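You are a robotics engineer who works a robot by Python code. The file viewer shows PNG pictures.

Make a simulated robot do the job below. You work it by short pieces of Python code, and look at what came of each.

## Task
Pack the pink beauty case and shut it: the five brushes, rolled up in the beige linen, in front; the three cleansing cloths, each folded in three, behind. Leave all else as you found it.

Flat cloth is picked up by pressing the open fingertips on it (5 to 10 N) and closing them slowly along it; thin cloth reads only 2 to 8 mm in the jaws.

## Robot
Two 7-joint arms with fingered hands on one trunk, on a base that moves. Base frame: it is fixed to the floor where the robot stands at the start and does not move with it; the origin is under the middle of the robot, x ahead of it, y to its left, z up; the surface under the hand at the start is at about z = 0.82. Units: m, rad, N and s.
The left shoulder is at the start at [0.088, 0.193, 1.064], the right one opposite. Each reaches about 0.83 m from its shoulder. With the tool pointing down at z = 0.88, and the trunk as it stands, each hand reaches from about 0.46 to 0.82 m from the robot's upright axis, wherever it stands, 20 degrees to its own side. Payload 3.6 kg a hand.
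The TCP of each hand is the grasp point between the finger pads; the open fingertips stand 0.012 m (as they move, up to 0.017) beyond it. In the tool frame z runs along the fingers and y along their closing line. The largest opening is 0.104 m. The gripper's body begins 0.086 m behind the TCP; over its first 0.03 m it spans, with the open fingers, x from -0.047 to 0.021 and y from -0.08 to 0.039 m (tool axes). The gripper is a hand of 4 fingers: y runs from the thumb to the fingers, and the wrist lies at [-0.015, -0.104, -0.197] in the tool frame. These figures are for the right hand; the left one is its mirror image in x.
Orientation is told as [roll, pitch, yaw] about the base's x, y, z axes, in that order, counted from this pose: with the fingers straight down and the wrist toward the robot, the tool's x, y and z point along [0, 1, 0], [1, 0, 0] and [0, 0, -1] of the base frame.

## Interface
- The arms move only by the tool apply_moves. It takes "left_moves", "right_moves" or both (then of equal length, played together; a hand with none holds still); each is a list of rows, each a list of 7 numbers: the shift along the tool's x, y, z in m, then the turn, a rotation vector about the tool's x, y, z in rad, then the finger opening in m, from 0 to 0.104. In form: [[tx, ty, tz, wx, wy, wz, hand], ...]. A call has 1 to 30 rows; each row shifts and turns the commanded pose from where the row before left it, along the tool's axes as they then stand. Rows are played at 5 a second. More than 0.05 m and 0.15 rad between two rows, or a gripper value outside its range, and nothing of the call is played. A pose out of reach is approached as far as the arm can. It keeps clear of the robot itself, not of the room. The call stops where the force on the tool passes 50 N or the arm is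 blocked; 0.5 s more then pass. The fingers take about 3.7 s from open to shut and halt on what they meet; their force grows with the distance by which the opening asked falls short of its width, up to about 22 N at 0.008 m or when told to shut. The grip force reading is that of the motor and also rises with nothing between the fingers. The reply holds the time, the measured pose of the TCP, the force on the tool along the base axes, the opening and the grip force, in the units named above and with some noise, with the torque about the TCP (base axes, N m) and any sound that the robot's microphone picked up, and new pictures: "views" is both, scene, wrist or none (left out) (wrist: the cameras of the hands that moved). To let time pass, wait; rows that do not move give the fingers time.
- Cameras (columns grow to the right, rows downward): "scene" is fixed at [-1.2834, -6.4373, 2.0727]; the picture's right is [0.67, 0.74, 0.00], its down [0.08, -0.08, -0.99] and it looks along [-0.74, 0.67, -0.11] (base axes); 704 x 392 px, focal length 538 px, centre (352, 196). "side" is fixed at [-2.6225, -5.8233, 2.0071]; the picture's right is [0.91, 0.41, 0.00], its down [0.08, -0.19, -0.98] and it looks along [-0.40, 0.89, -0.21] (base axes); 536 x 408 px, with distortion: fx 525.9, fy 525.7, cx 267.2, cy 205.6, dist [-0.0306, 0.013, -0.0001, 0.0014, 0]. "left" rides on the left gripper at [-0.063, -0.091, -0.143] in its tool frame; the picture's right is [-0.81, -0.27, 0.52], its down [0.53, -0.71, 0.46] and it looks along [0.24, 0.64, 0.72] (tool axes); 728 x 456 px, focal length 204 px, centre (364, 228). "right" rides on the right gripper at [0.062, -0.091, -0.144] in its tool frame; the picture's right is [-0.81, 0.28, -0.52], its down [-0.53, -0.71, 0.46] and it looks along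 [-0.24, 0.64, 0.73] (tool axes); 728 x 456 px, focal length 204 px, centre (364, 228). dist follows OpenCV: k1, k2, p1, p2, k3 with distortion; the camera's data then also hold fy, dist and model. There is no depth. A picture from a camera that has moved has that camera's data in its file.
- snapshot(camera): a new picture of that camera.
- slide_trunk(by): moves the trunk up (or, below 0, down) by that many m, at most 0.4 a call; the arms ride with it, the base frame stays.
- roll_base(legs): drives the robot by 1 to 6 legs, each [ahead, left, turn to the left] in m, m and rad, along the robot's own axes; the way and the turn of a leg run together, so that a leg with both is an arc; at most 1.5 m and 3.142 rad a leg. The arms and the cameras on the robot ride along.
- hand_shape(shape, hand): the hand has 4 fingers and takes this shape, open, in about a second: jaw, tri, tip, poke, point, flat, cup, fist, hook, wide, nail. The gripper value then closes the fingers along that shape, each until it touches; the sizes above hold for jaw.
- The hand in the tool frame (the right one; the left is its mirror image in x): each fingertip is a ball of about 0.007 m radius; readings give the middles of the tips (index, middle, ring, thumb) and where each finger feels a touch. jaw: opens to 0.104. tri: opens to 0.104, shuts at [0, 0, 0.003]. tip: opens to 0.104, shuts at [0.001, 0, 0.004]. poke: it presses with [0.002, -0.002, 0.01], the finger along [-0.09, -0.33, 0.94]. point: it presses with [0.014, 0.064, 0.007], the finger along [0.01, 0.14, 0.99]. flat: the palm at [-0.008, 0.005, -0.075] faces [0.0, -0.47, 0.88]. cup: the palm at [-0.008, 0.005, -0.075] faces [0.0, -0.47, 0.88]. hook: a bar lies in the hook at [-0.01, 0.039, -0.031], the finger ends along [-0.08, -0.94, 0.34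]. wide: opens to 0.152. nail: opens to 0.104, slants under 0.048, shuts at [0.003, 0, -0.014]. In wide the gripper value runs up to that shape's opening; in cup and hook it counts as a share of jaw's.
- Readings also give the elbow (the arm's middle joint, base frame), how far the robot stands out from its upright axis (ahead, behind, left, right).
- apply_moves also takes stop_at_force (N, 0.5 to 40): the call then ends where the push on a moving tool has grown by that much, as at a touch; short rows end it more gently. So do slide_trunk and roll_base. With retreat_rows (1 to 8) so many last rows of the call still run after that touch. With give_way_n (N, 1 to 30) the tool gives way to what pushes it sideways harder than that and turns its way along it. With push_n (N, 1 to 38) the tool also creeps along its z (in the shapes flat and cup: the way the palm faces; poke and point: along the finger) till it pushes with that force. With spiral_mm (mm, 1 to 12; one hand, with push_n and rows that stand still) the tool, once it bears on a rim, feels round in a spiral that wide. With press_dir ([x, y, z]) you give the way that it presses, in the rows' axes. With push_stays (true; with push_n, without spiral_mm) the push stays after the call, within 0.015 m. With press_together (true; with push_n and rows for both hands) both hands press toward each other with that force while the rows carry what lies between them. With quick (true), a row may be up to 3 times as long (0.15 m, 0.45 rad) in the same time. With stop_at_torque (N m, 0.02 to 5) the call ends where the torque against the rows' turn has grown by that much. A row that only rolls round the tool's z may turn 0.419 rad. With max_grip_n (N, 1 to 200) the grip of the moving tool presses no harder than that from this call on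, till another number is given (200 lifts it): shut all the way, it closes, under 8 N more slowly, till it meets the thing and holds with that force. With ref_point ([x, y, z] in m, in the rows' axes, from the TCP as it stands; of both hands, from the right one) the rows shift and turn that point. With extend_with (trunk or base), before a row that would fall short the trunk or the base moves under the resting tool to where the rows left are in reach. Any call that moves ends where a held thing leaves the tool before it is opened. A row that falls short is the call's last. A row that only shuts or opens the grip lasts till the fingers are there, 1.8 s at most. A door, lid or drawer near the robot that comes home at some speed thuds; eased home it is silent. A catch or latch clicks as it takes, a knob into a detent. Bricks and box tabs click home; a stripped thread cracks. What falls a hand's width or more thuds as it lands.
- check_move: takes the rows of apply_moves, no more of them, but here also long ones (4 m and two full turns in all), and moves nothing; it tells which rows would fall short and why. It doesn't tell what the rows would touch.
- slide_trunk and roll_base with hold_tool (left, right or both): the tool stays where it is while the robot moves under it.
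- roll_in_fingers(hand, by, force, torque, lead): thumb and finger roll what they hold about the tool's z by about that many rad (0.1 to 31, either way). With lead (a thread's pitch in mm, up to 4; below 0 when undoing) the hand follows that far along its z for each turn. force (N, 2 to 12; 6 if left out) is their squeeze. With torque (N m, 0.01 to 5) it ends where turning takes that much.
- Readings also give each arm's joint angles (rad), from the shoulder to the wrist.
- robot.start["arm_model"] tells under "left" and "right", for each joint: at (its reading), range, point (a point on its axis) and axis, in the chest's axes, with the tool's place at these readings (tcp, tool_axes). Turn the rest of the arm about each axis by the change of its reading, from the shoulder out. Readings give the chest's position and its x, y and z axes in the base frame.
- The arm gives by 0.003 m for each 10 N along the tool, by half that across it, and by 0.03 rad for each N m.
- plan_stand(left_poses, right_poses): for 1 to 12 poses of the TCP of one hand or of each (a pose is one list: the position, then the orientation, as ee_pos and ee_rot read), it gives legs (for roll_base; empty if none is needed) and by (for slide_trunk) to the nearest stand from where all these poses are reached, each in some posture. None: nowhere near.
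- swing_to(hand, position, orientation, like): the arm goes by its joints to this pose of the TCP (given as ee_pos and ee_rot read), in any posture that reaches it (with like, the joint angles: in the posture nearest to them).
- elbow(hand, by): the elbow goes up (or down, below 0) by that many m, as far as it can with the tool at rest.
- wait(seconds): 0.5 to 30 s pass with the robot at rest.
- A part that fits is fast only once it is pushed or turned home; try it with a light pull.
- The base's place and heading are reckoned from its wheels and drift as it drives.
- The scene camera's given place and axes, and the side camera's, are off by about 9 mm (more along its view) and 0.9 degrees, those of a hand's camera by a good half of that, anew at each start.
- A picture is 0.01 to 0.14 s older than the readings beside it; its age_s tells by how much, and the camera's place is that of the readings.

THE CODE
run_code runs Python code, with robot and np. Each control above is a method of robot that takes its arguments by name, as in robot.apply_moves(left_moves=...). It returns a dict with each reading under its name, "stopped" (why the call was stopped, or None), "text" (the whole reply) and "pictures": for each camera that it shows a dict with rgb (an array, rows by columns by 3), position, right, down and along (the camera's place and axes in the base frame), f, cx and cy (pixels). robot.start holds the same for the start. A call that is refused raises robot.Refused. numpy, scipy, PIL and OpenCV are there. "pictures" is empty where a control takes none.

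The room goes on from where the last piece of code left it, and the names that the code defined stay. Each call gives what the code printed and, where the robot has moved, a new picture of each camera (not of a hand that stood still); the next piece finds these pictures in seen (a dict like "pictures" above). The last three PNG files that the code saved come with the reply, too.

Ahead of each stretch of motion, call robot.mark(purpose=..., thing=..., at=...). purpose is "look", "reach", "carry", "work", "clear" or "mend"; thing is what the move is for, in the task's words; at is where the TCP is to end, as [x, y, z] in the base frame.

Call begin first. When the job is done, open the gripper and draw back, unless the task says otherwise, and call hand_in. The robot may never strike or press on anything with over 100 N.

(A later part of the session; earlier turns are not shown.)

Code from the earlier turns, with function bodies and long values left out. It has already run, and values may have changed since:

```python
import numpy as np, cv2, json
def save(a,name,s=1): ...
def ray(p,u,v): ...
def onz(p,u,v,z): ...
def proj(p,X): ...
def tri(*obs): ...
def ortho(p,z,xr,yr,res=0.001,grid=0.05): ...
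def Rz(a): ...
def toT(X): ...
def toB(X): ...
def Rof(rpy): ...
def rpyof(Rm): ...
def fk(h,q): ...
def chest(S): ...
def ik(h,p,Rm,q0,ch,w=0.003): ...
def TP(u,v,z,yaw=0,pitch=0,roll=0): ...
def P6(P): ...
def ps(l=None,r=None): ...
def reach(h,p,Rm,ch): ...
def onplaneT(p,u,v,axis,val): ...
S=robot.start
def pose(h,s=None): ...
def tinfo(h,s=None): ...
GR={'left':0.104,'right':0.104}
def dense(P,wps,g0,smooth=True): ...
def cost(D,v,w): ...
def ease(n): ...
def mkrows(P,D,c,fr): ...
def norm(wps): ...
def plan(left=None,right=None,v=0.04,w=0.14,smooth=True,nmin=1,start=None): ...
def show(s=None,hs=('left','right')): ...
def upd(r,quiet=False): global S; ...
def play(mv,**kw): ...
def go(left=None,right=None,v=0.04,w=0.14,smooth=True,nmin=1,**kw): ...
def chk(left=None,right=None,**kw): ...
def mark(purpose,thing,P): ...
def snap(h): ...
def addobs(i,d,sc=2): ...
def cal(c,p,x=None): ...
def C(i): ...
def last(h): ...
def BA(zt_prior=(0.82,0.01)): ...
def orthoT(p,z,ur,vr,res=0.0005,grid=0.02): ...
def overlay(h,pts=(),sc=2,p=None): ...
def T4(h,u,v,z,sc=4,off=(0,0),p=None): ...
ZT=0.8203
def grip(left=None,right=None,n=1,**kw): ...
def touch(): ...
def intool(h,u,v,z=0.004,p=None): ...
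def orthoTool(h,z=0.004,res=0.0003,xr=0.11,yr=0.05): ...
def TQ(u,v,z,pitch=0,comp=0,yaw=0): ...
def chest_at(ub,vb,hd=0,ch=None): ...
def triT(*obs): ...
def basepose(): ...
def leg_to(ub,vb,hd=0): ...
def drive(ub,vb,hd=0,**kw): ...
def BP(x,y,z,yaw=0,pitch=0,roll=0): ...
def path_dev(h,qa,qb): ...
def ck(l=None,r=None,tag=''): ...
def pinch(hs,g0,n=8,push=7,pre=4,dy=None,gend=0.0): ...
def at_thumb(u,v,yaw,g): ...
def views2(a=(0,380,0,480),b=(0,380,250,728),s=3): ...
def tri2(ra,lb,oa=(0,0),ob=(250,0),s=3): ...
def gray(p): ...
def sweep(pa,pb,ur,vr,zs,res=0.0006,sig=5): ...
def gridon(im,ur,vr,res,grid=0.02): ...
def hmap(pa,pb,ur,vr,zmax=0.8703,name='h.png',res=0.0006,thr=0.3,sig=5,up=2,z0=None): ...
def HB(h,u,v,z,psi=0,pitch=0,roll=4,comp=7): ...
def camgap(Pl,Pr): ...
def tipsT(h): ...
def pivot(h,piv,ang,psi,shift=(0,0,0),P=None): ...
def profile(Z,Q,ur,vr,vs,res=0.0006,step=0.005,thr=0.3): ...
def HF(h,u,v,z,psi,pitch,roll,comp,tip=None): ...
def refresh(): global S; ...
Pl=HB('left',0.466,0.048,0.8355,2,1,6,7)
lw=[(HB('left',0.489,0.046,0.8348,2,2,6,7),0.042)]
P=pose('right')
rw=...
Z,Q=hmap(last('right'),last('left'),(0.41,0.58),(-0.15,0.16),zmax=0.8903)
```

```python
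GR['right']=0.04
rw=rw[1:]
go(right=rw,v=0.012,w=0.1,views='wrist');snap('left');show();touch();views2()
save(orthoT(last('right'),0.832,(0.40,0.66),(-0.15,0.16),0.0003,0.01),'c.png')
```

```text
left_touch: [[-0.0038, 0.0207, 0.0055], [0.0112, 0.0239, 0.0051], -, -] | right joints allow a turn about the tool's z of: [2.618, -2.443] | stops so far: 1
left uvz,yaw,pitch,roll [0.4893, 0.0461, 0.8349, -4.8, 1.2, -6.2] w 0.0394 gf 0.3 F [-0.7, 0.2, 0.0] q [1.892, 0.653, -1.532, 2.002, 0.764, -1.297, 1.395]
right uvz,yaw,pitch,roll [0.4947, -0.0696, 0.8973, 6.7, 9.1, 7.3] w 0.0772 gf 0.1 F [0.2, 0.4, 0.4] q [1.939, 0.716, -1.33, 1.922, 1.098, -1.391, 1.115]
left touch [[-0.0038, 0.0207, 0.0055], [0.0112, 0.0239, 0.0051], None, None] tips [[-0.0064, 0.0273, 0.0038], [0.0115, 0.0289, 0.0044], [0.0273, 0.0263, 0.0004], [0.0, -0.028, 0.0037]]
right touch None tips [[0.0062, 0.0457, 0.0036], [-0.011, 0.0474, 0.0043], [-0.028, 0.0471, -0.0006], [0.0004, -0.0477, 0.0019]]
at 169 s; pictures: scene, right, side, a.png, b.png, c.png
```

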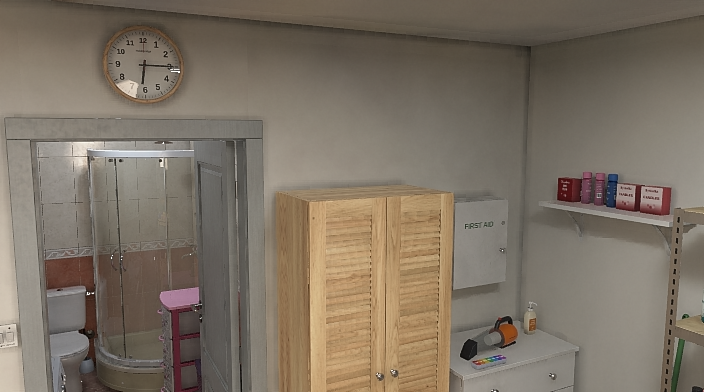

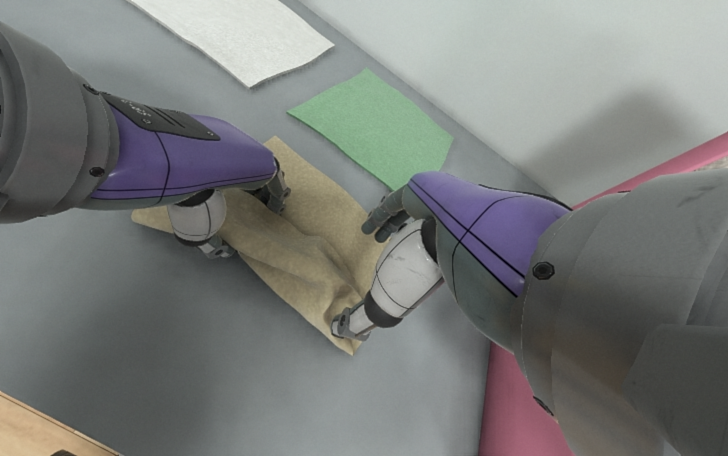

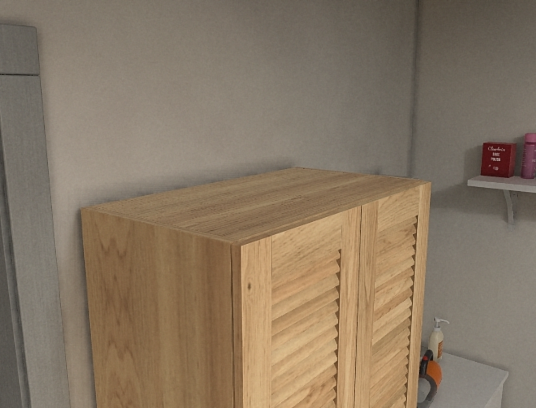

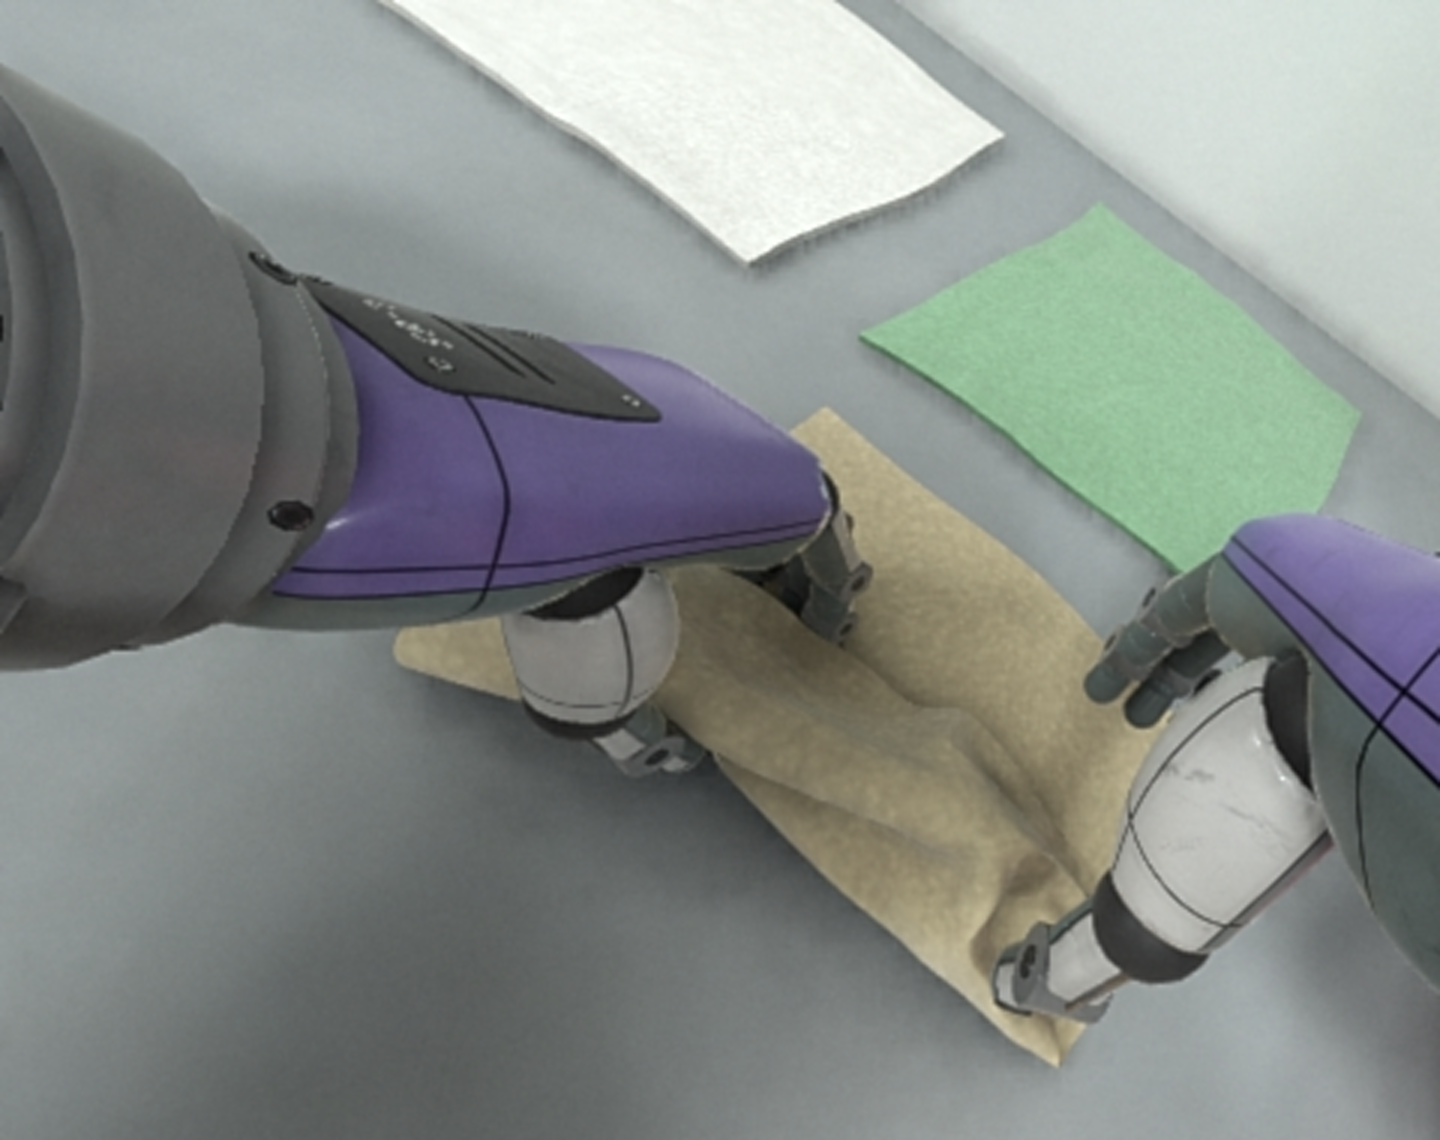

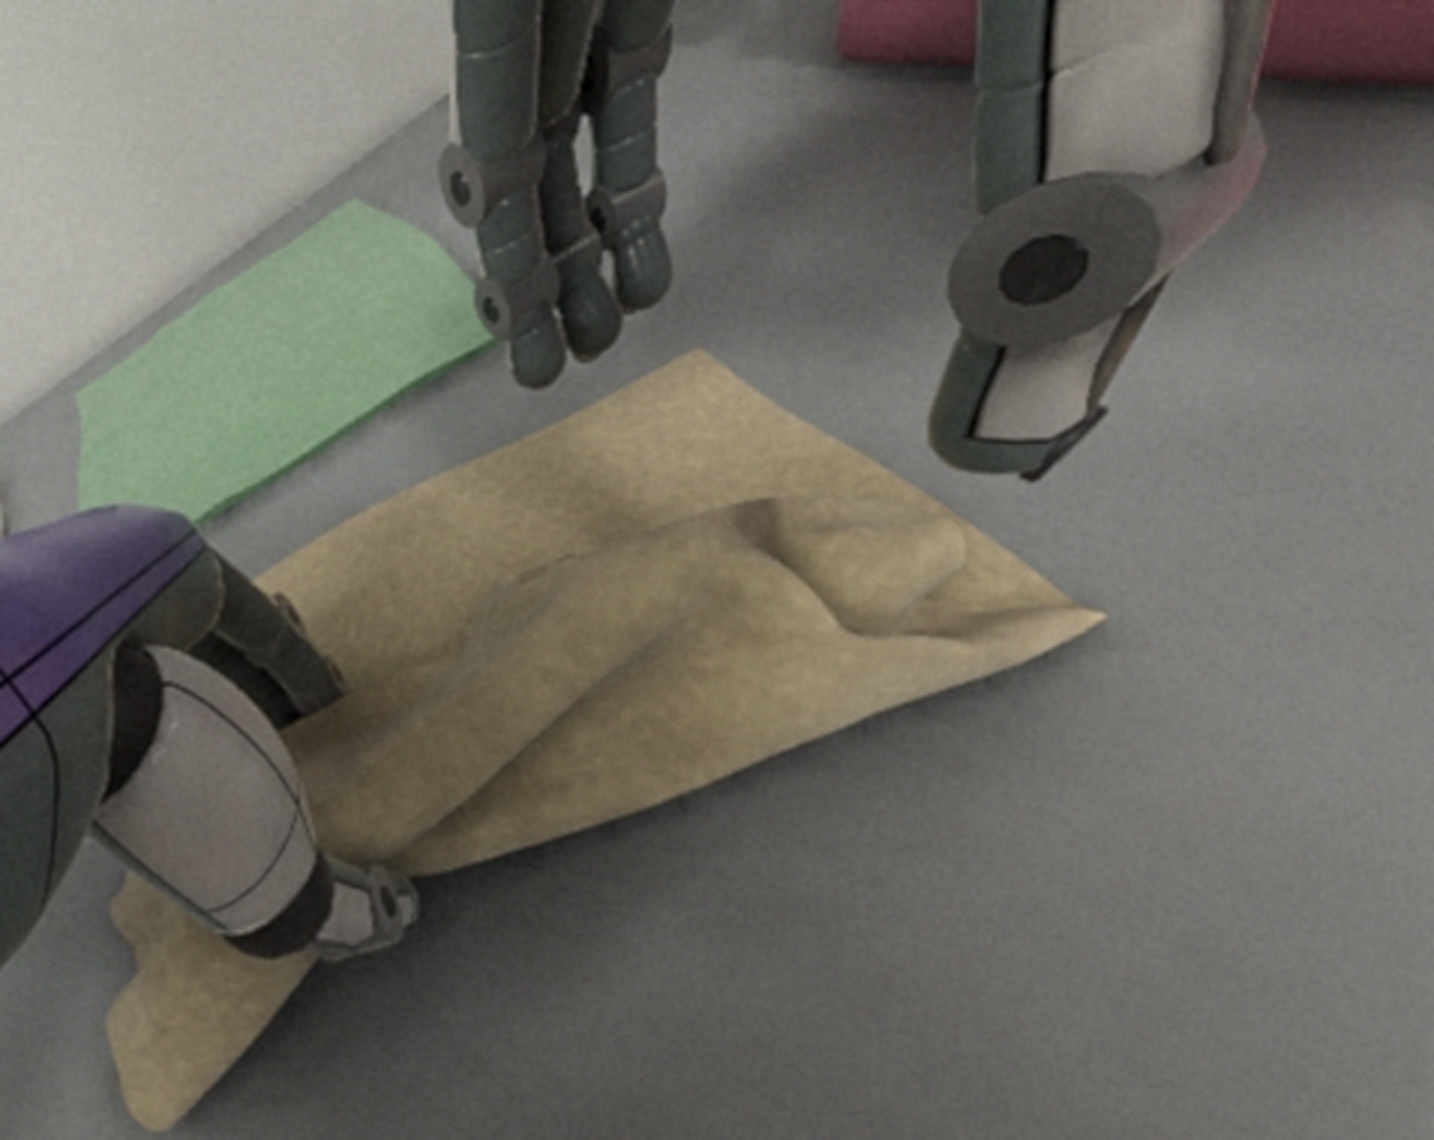

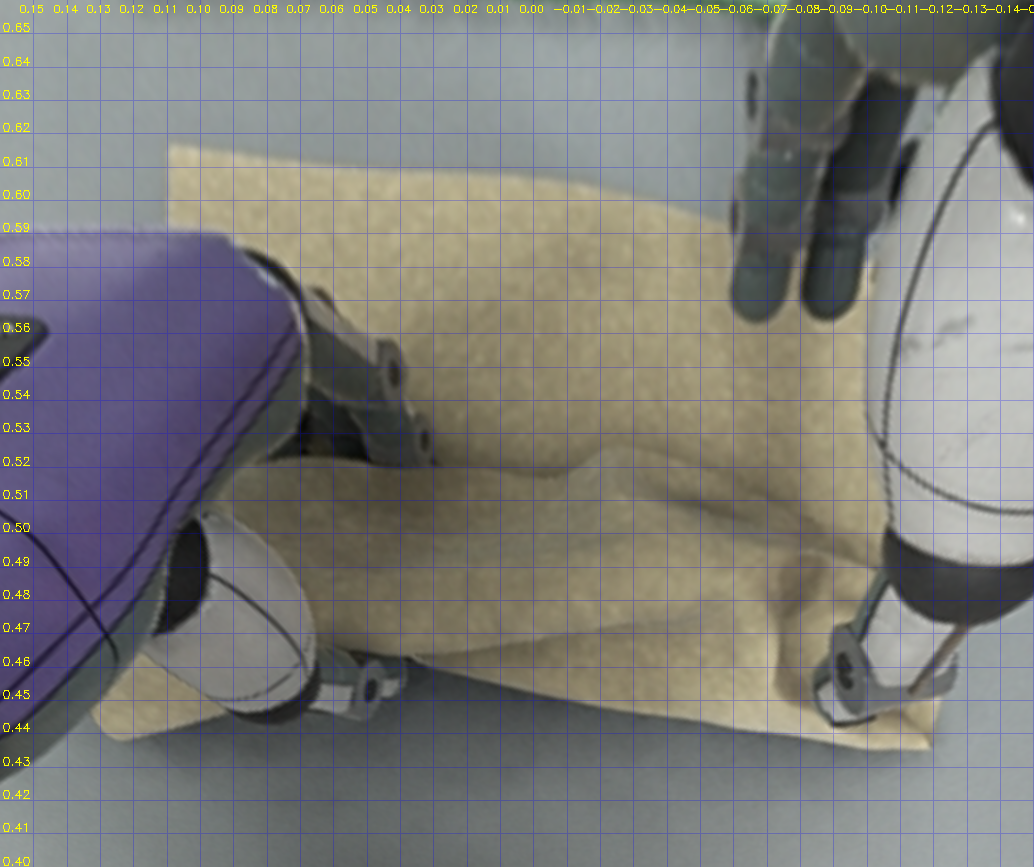

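```python
Z,Q=hmap(last('right'),last('left'),(0.41,0.58),(-0.15,0.16),zmax=0.8903,sig=4)
profile(Z,Q,(0.41,0.58),(-0.15,0.16),[0.03,0.01,-0.01,-0.03,-0.05,-0.07,-0.09])
```

```text
u     412 417 422 427 432 437 442 447 452 457 462 467 472 477 482 487 492 497 502 507 512 517 522 527 532 537 542 547 552 557 562 567 572 577
+0.03   .  57  56  34  35  29  35  26  16  13  40  48  -3  63  61  56  54  20  24  28  28  41  53  11  37  34  30  50  53   2   1  59  64   1
+0.01  47   0  -4  19  14  12  15  14  13  13  41  47  49  48  58  57  56  52  20  19  19  19  18   .   8   5   4   2   2   3   5   5   5   5
-0.01   2   3  38  -3   .  18  15  14  14  14  46  45  40  50  22  44  38  20  17  14  12   9   4   0   5   5   4   3   2   4   4   3   3   3
-0.03  66  50  50  21  13  17  15  15  15  13  46  46  54  37  52  65  62  43  41  11  10  50  11  11  36  33   4   3   4   3   2  51   4   3
-0.05  10   8   .   0  19  16  16  16  13  68  32  34  53  52  37   .  42  42   1  47  34  16  17   0  64  64  64  63  61   4   3   3  25   3
-0.07  49  48  21  23  19  18  18  34  34  36  38  40  40  39  38  32  37  -1  23  20  19  17  60  62  60  60  61  65  12   3  13  11   8  39
-0.09  -4  39  20  18  16  15  31  12  10  55  54  -4  -3  -4  47  47  47  48  26  54  -2   6   4   3   3   1  56   3   2   2  42  40  37  32
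at 169 s; pictures: h.png
```

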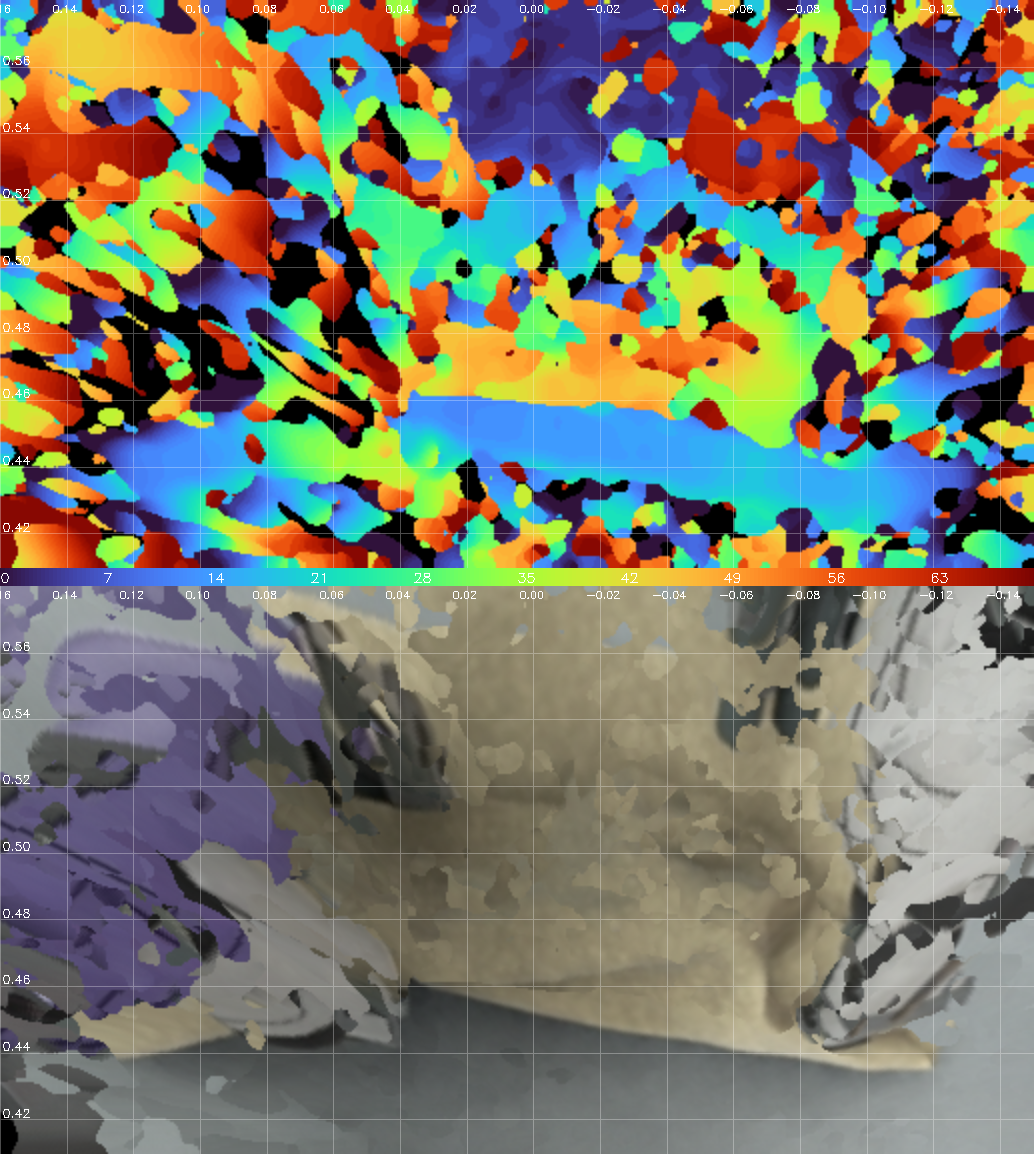

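```python
Pin=TP(0.592,0.0,0.836,-88,0.5)
lw=[(HB('left',0.490,0.047,0.840,2,1,6,7),0.07),(HB('left',0.495,0.06,0.89,0,1,5,7),0.08),(TP(0.56,0.06,0.90,-55),0.1),(TP(0.592,0.005,0.875,-88),0.104),Pin]
ck(lw,[HB('right',0.49,-0.13,0.90,0,5,4,7)])
print(S['chest position'])
```

```text
| every row is in reach
[0.0267, 0.0006, 1.1167]
at 169 s; pictures: scene, side
```

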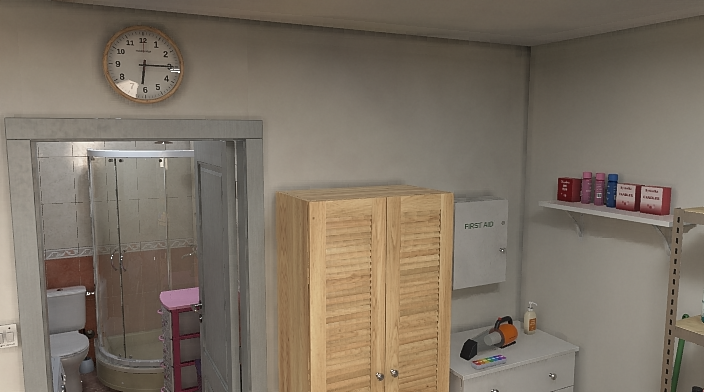

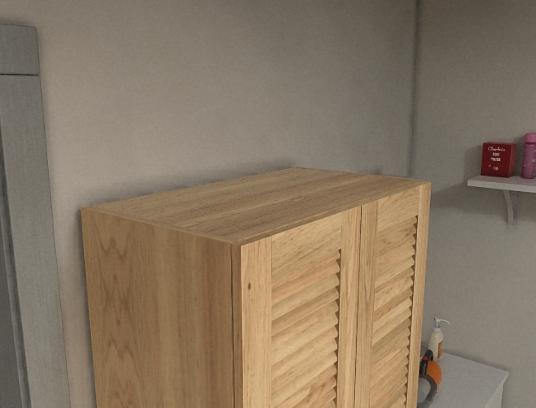

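```python
show()
snap('left');snap('right')
views2()
```

```text
left uvz,yaw,pitch,roll [0.4893, 0.0461, 0.8349, -4.8, 1.2, -6.2] w 0.0394 gf 0.3 F [-0.7, 0.2, 0.0] q [1.892, 0.653, -1.532, 2.002, 0.764, -1.297, 1.395]
right uvz,yaw,pitch,roll [0.4947, -0.0696, 0.8973, 6.7, 9.1, 7.3] w 0.0772 gf 0.1 F [0.2, 0.4, 0.4] q [1.939, 0.716, -1.33, 1.922, 1.098, -1.391, 1.115]
at 169 s; pictures: a.png, b.png
```

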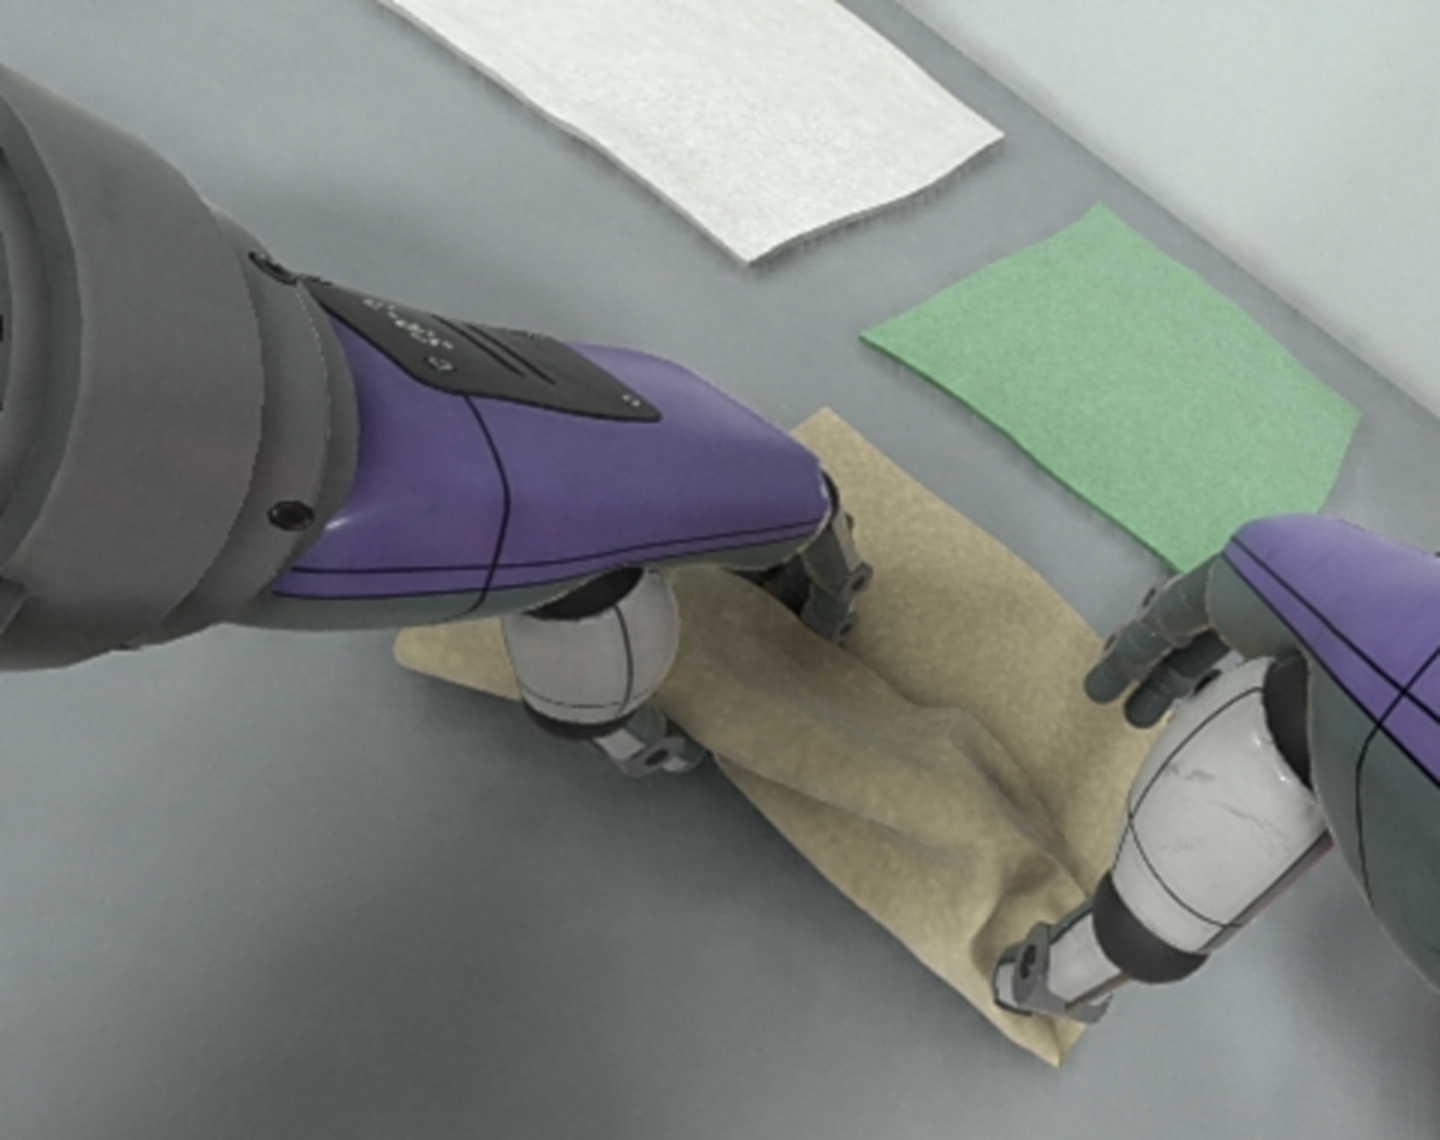

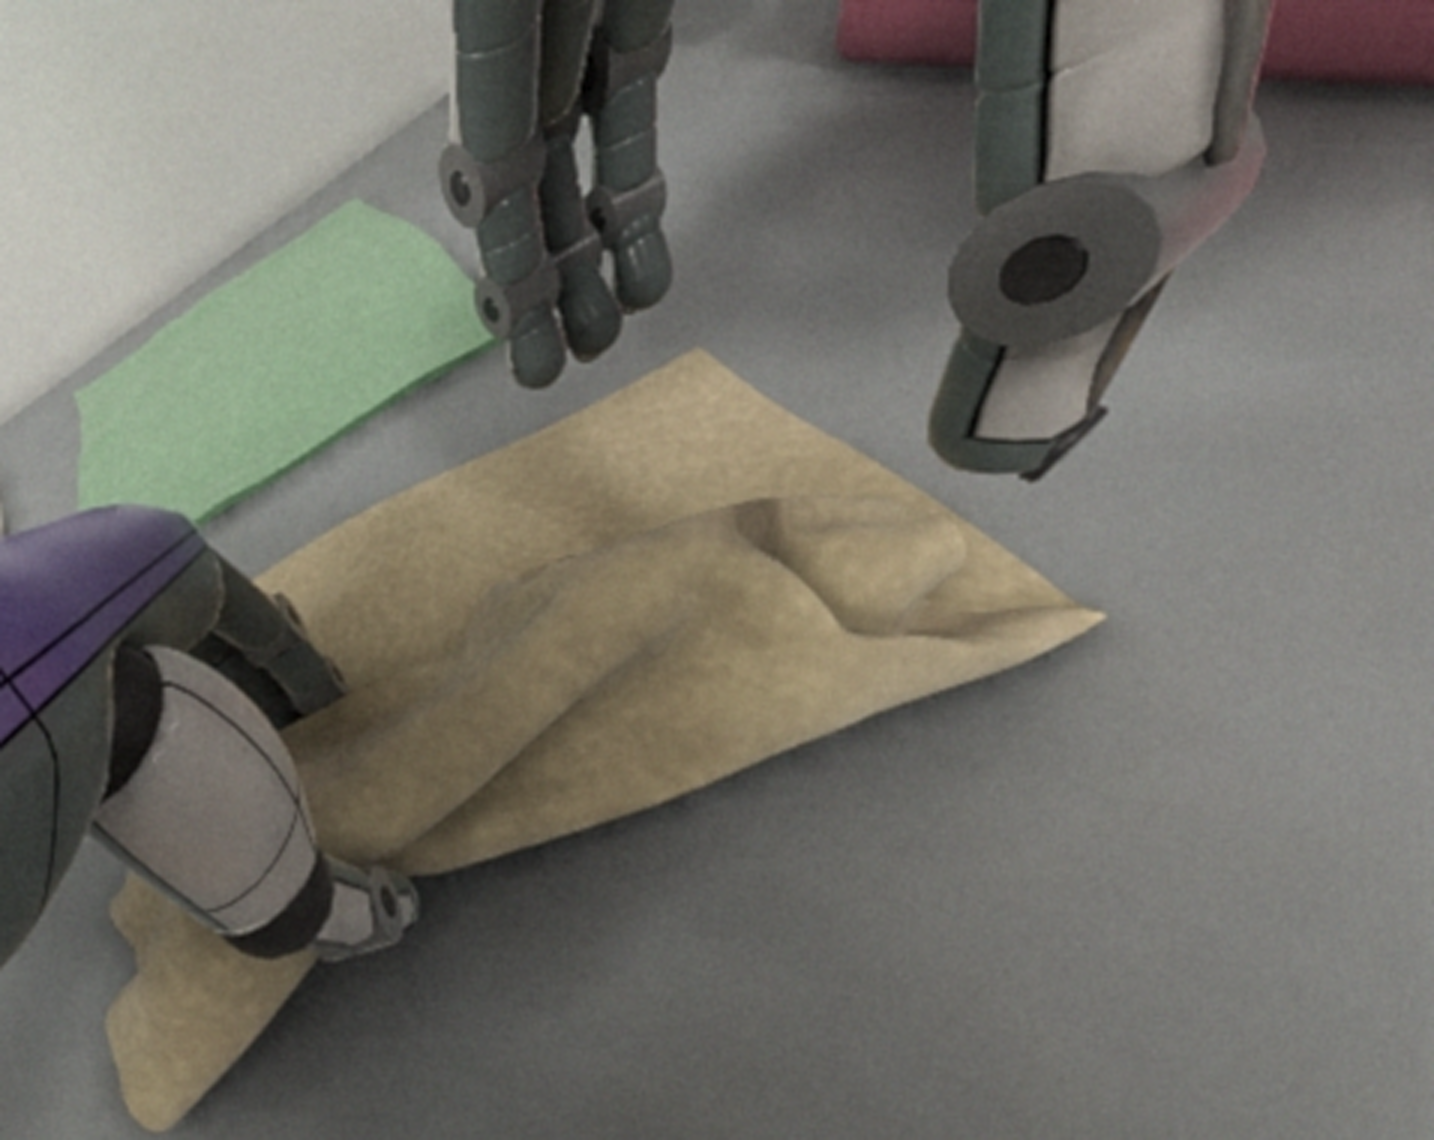

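```python
mark('reach','beige linen (pin its tail)',Pin)
r=go(lw[:-1]+[(TP(0.592,0,0.845,-88,0.5),0.104)],[(HB('right',0.49,-0.13,0.90,0,5,4,7),0.08)],v=0.03,w=0.13,views='wrist')
show();views2()
```

```text
   left joints allow a turn about the tool's z of: [0.175, -2.793] | right joints allow a turn about the tool's z of: [2.618, -3.491] | stops so far: 1
left uvz,yaw,pitch,roll [0.5918, -0.0003, 0.8451, -88.0, 0.3, 0.0] w 0.1014 gf 0.1 F [-0.9, 0.5, -0.5] q [1.92, 0.225, -1.312, 0.838, 1.819, -1.225, -1.04]
right uvz,yaw,pitch,roll [0.4902, -0.1307, 0.8998, 7.3, 4.7, 4.3] w 0.0772 gf 0.2 F [-0.0, 0.4, -0.2] q [1.923, 0.904, -1.325, 2.035, 1.054, -1.332, 1.031]
at 173 s; pictures: scene, right, left, side, a.png, b.png
```

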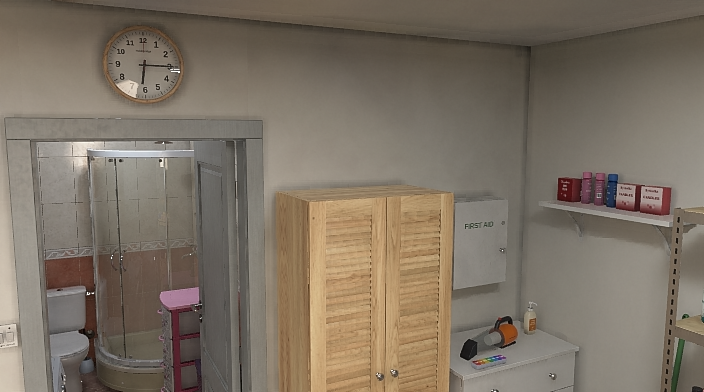

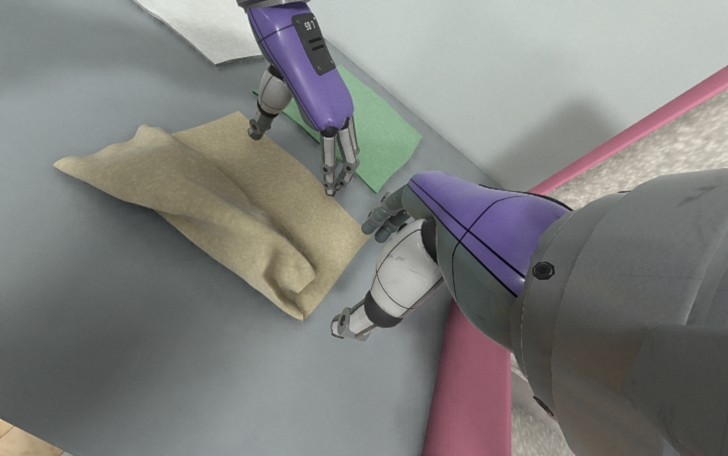

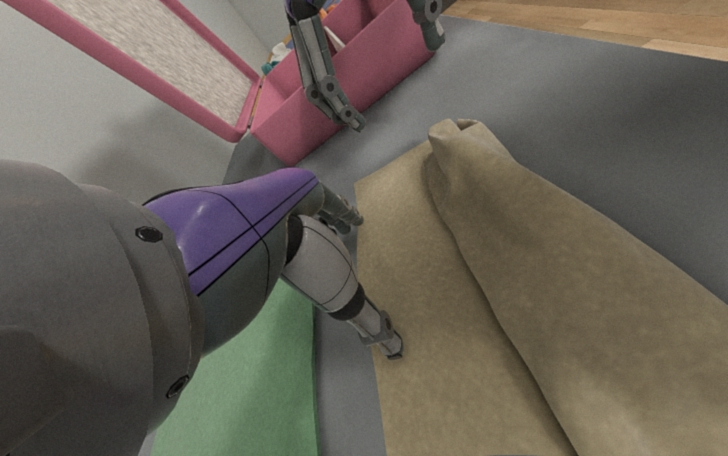

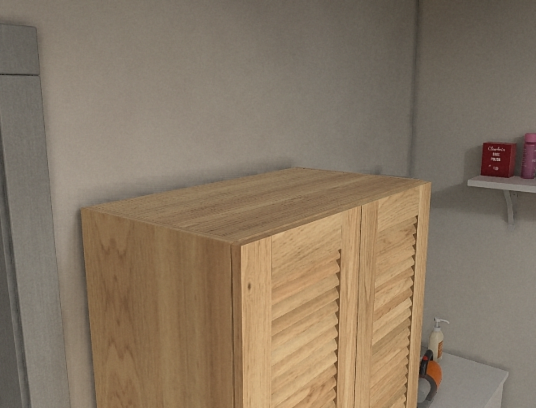

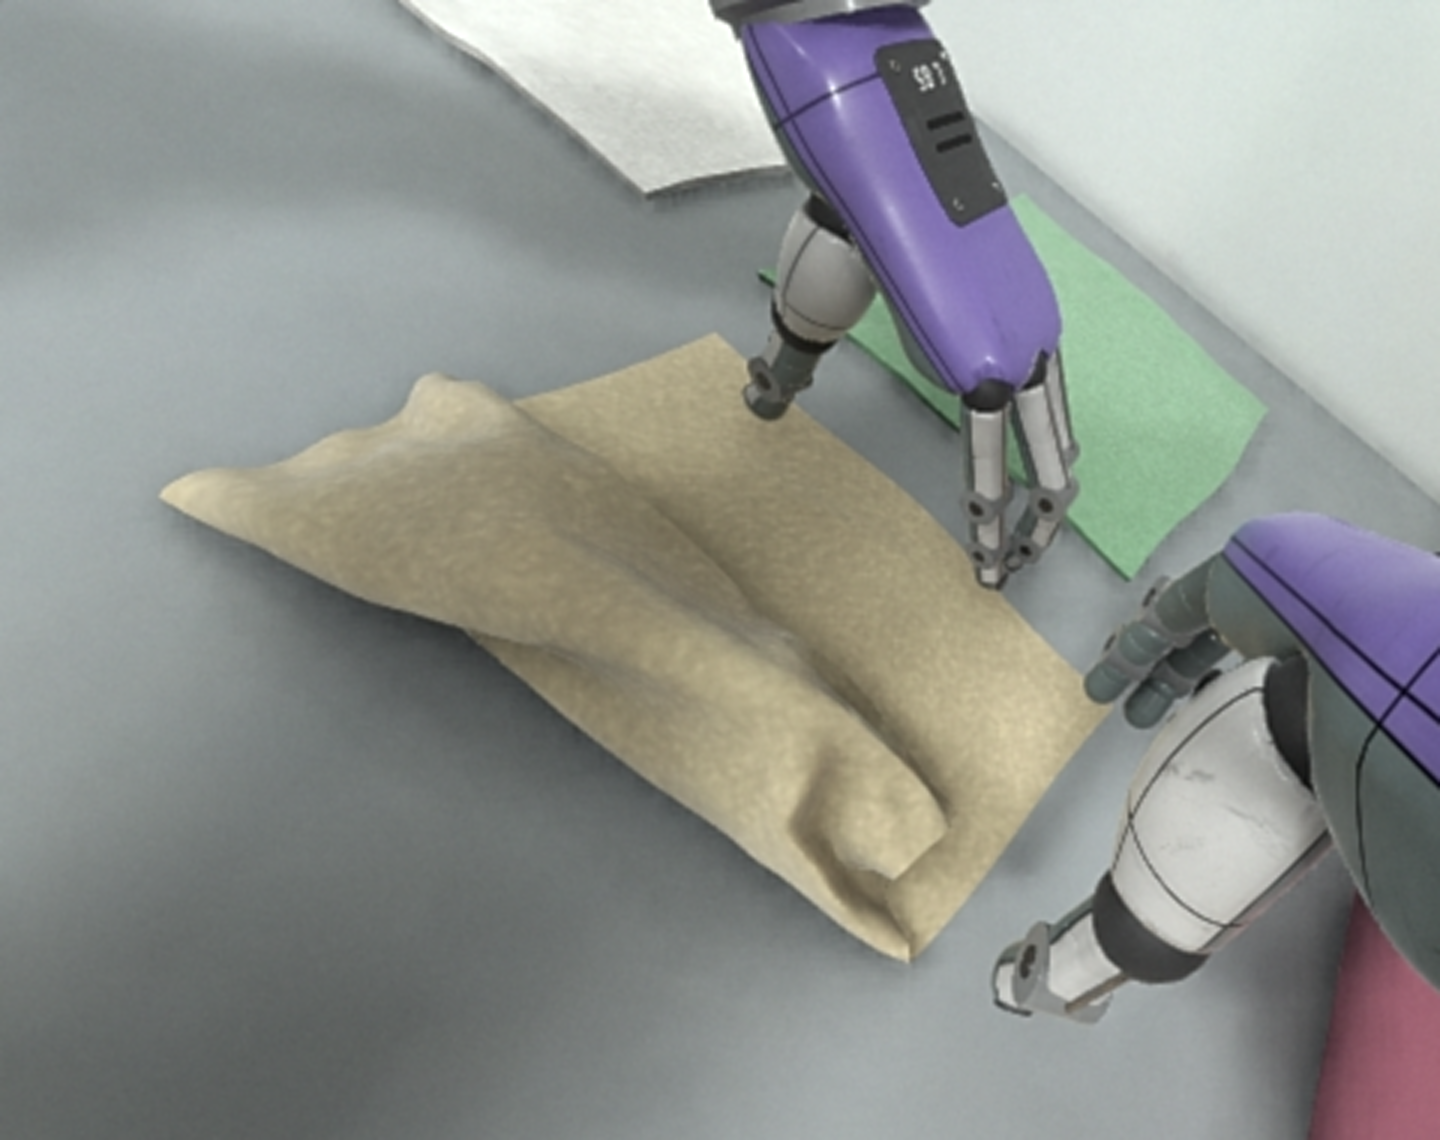

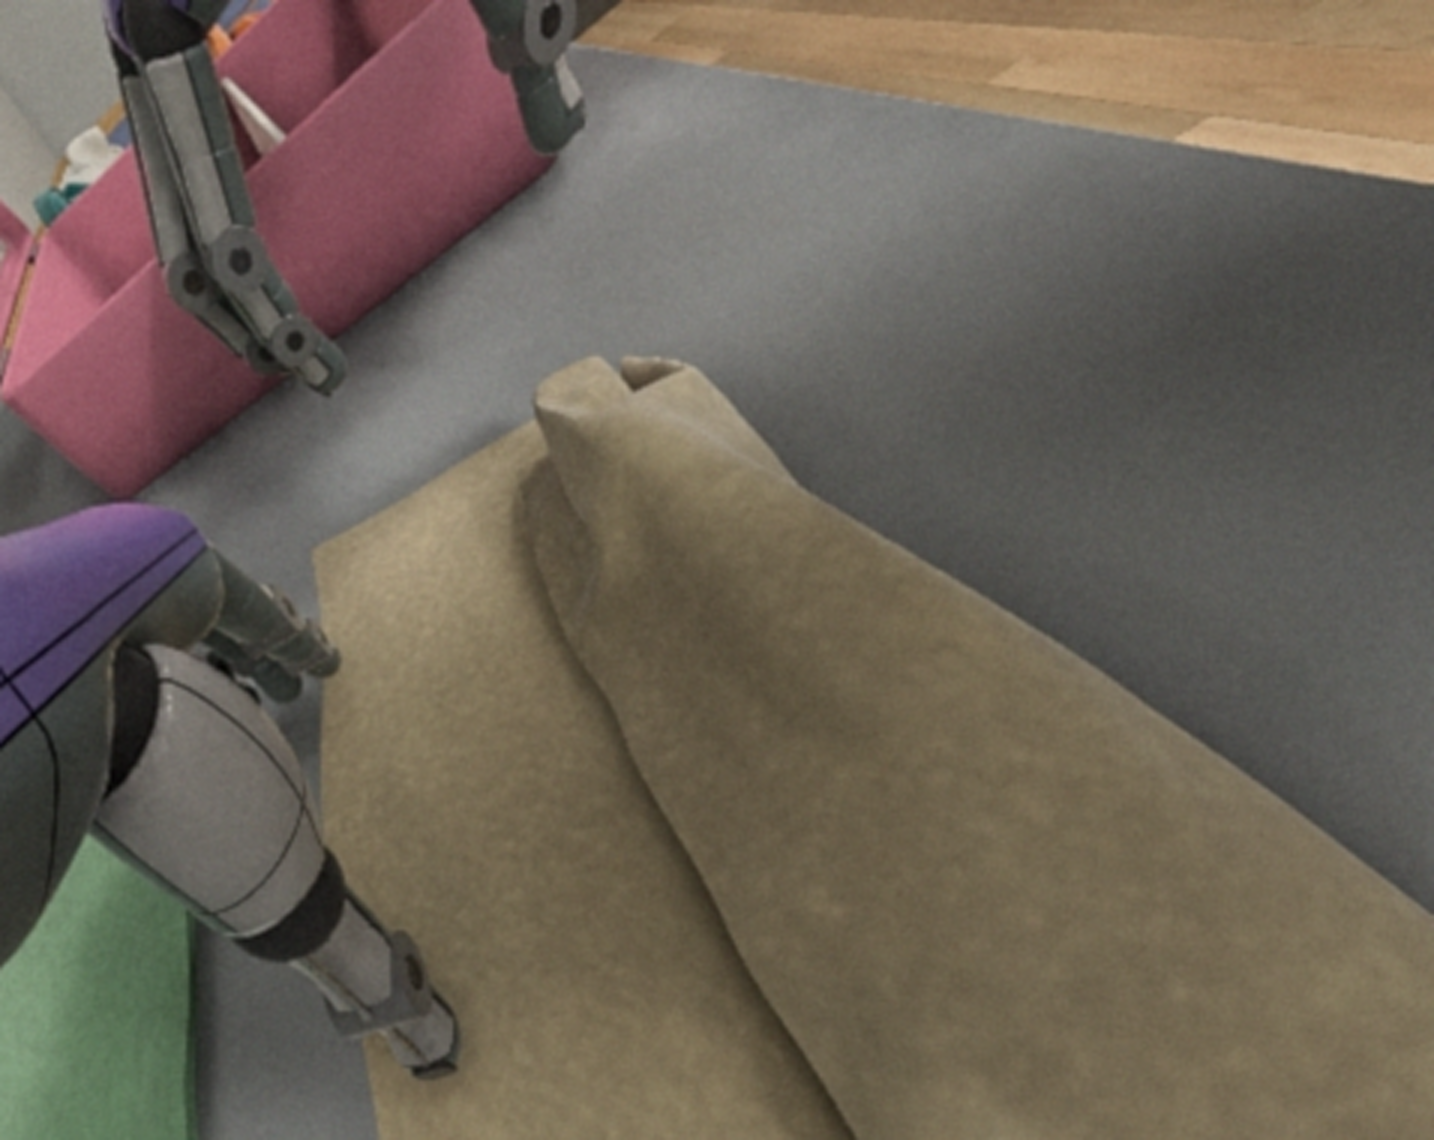

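```python
pl,pr=last('left'),last('right')
a=orthoT(pl,ZT+0.003,(0.38,0.68),(-0.16,0.2),0.0004);b=orthoT(pr,ZT+0.003,(0.38,0.68),(-0.16,0.2),0.0004)
save(np.hstack([a,b]),'a.png')
Z,Q=hmap(pl,pr,(0.40,0.64),(-0.14,0.14))
save(pl['rgb'][0:180,230:480],'b.png',5)
```

```text
at 173 s; pictures: a.png, h.png, b.png
```

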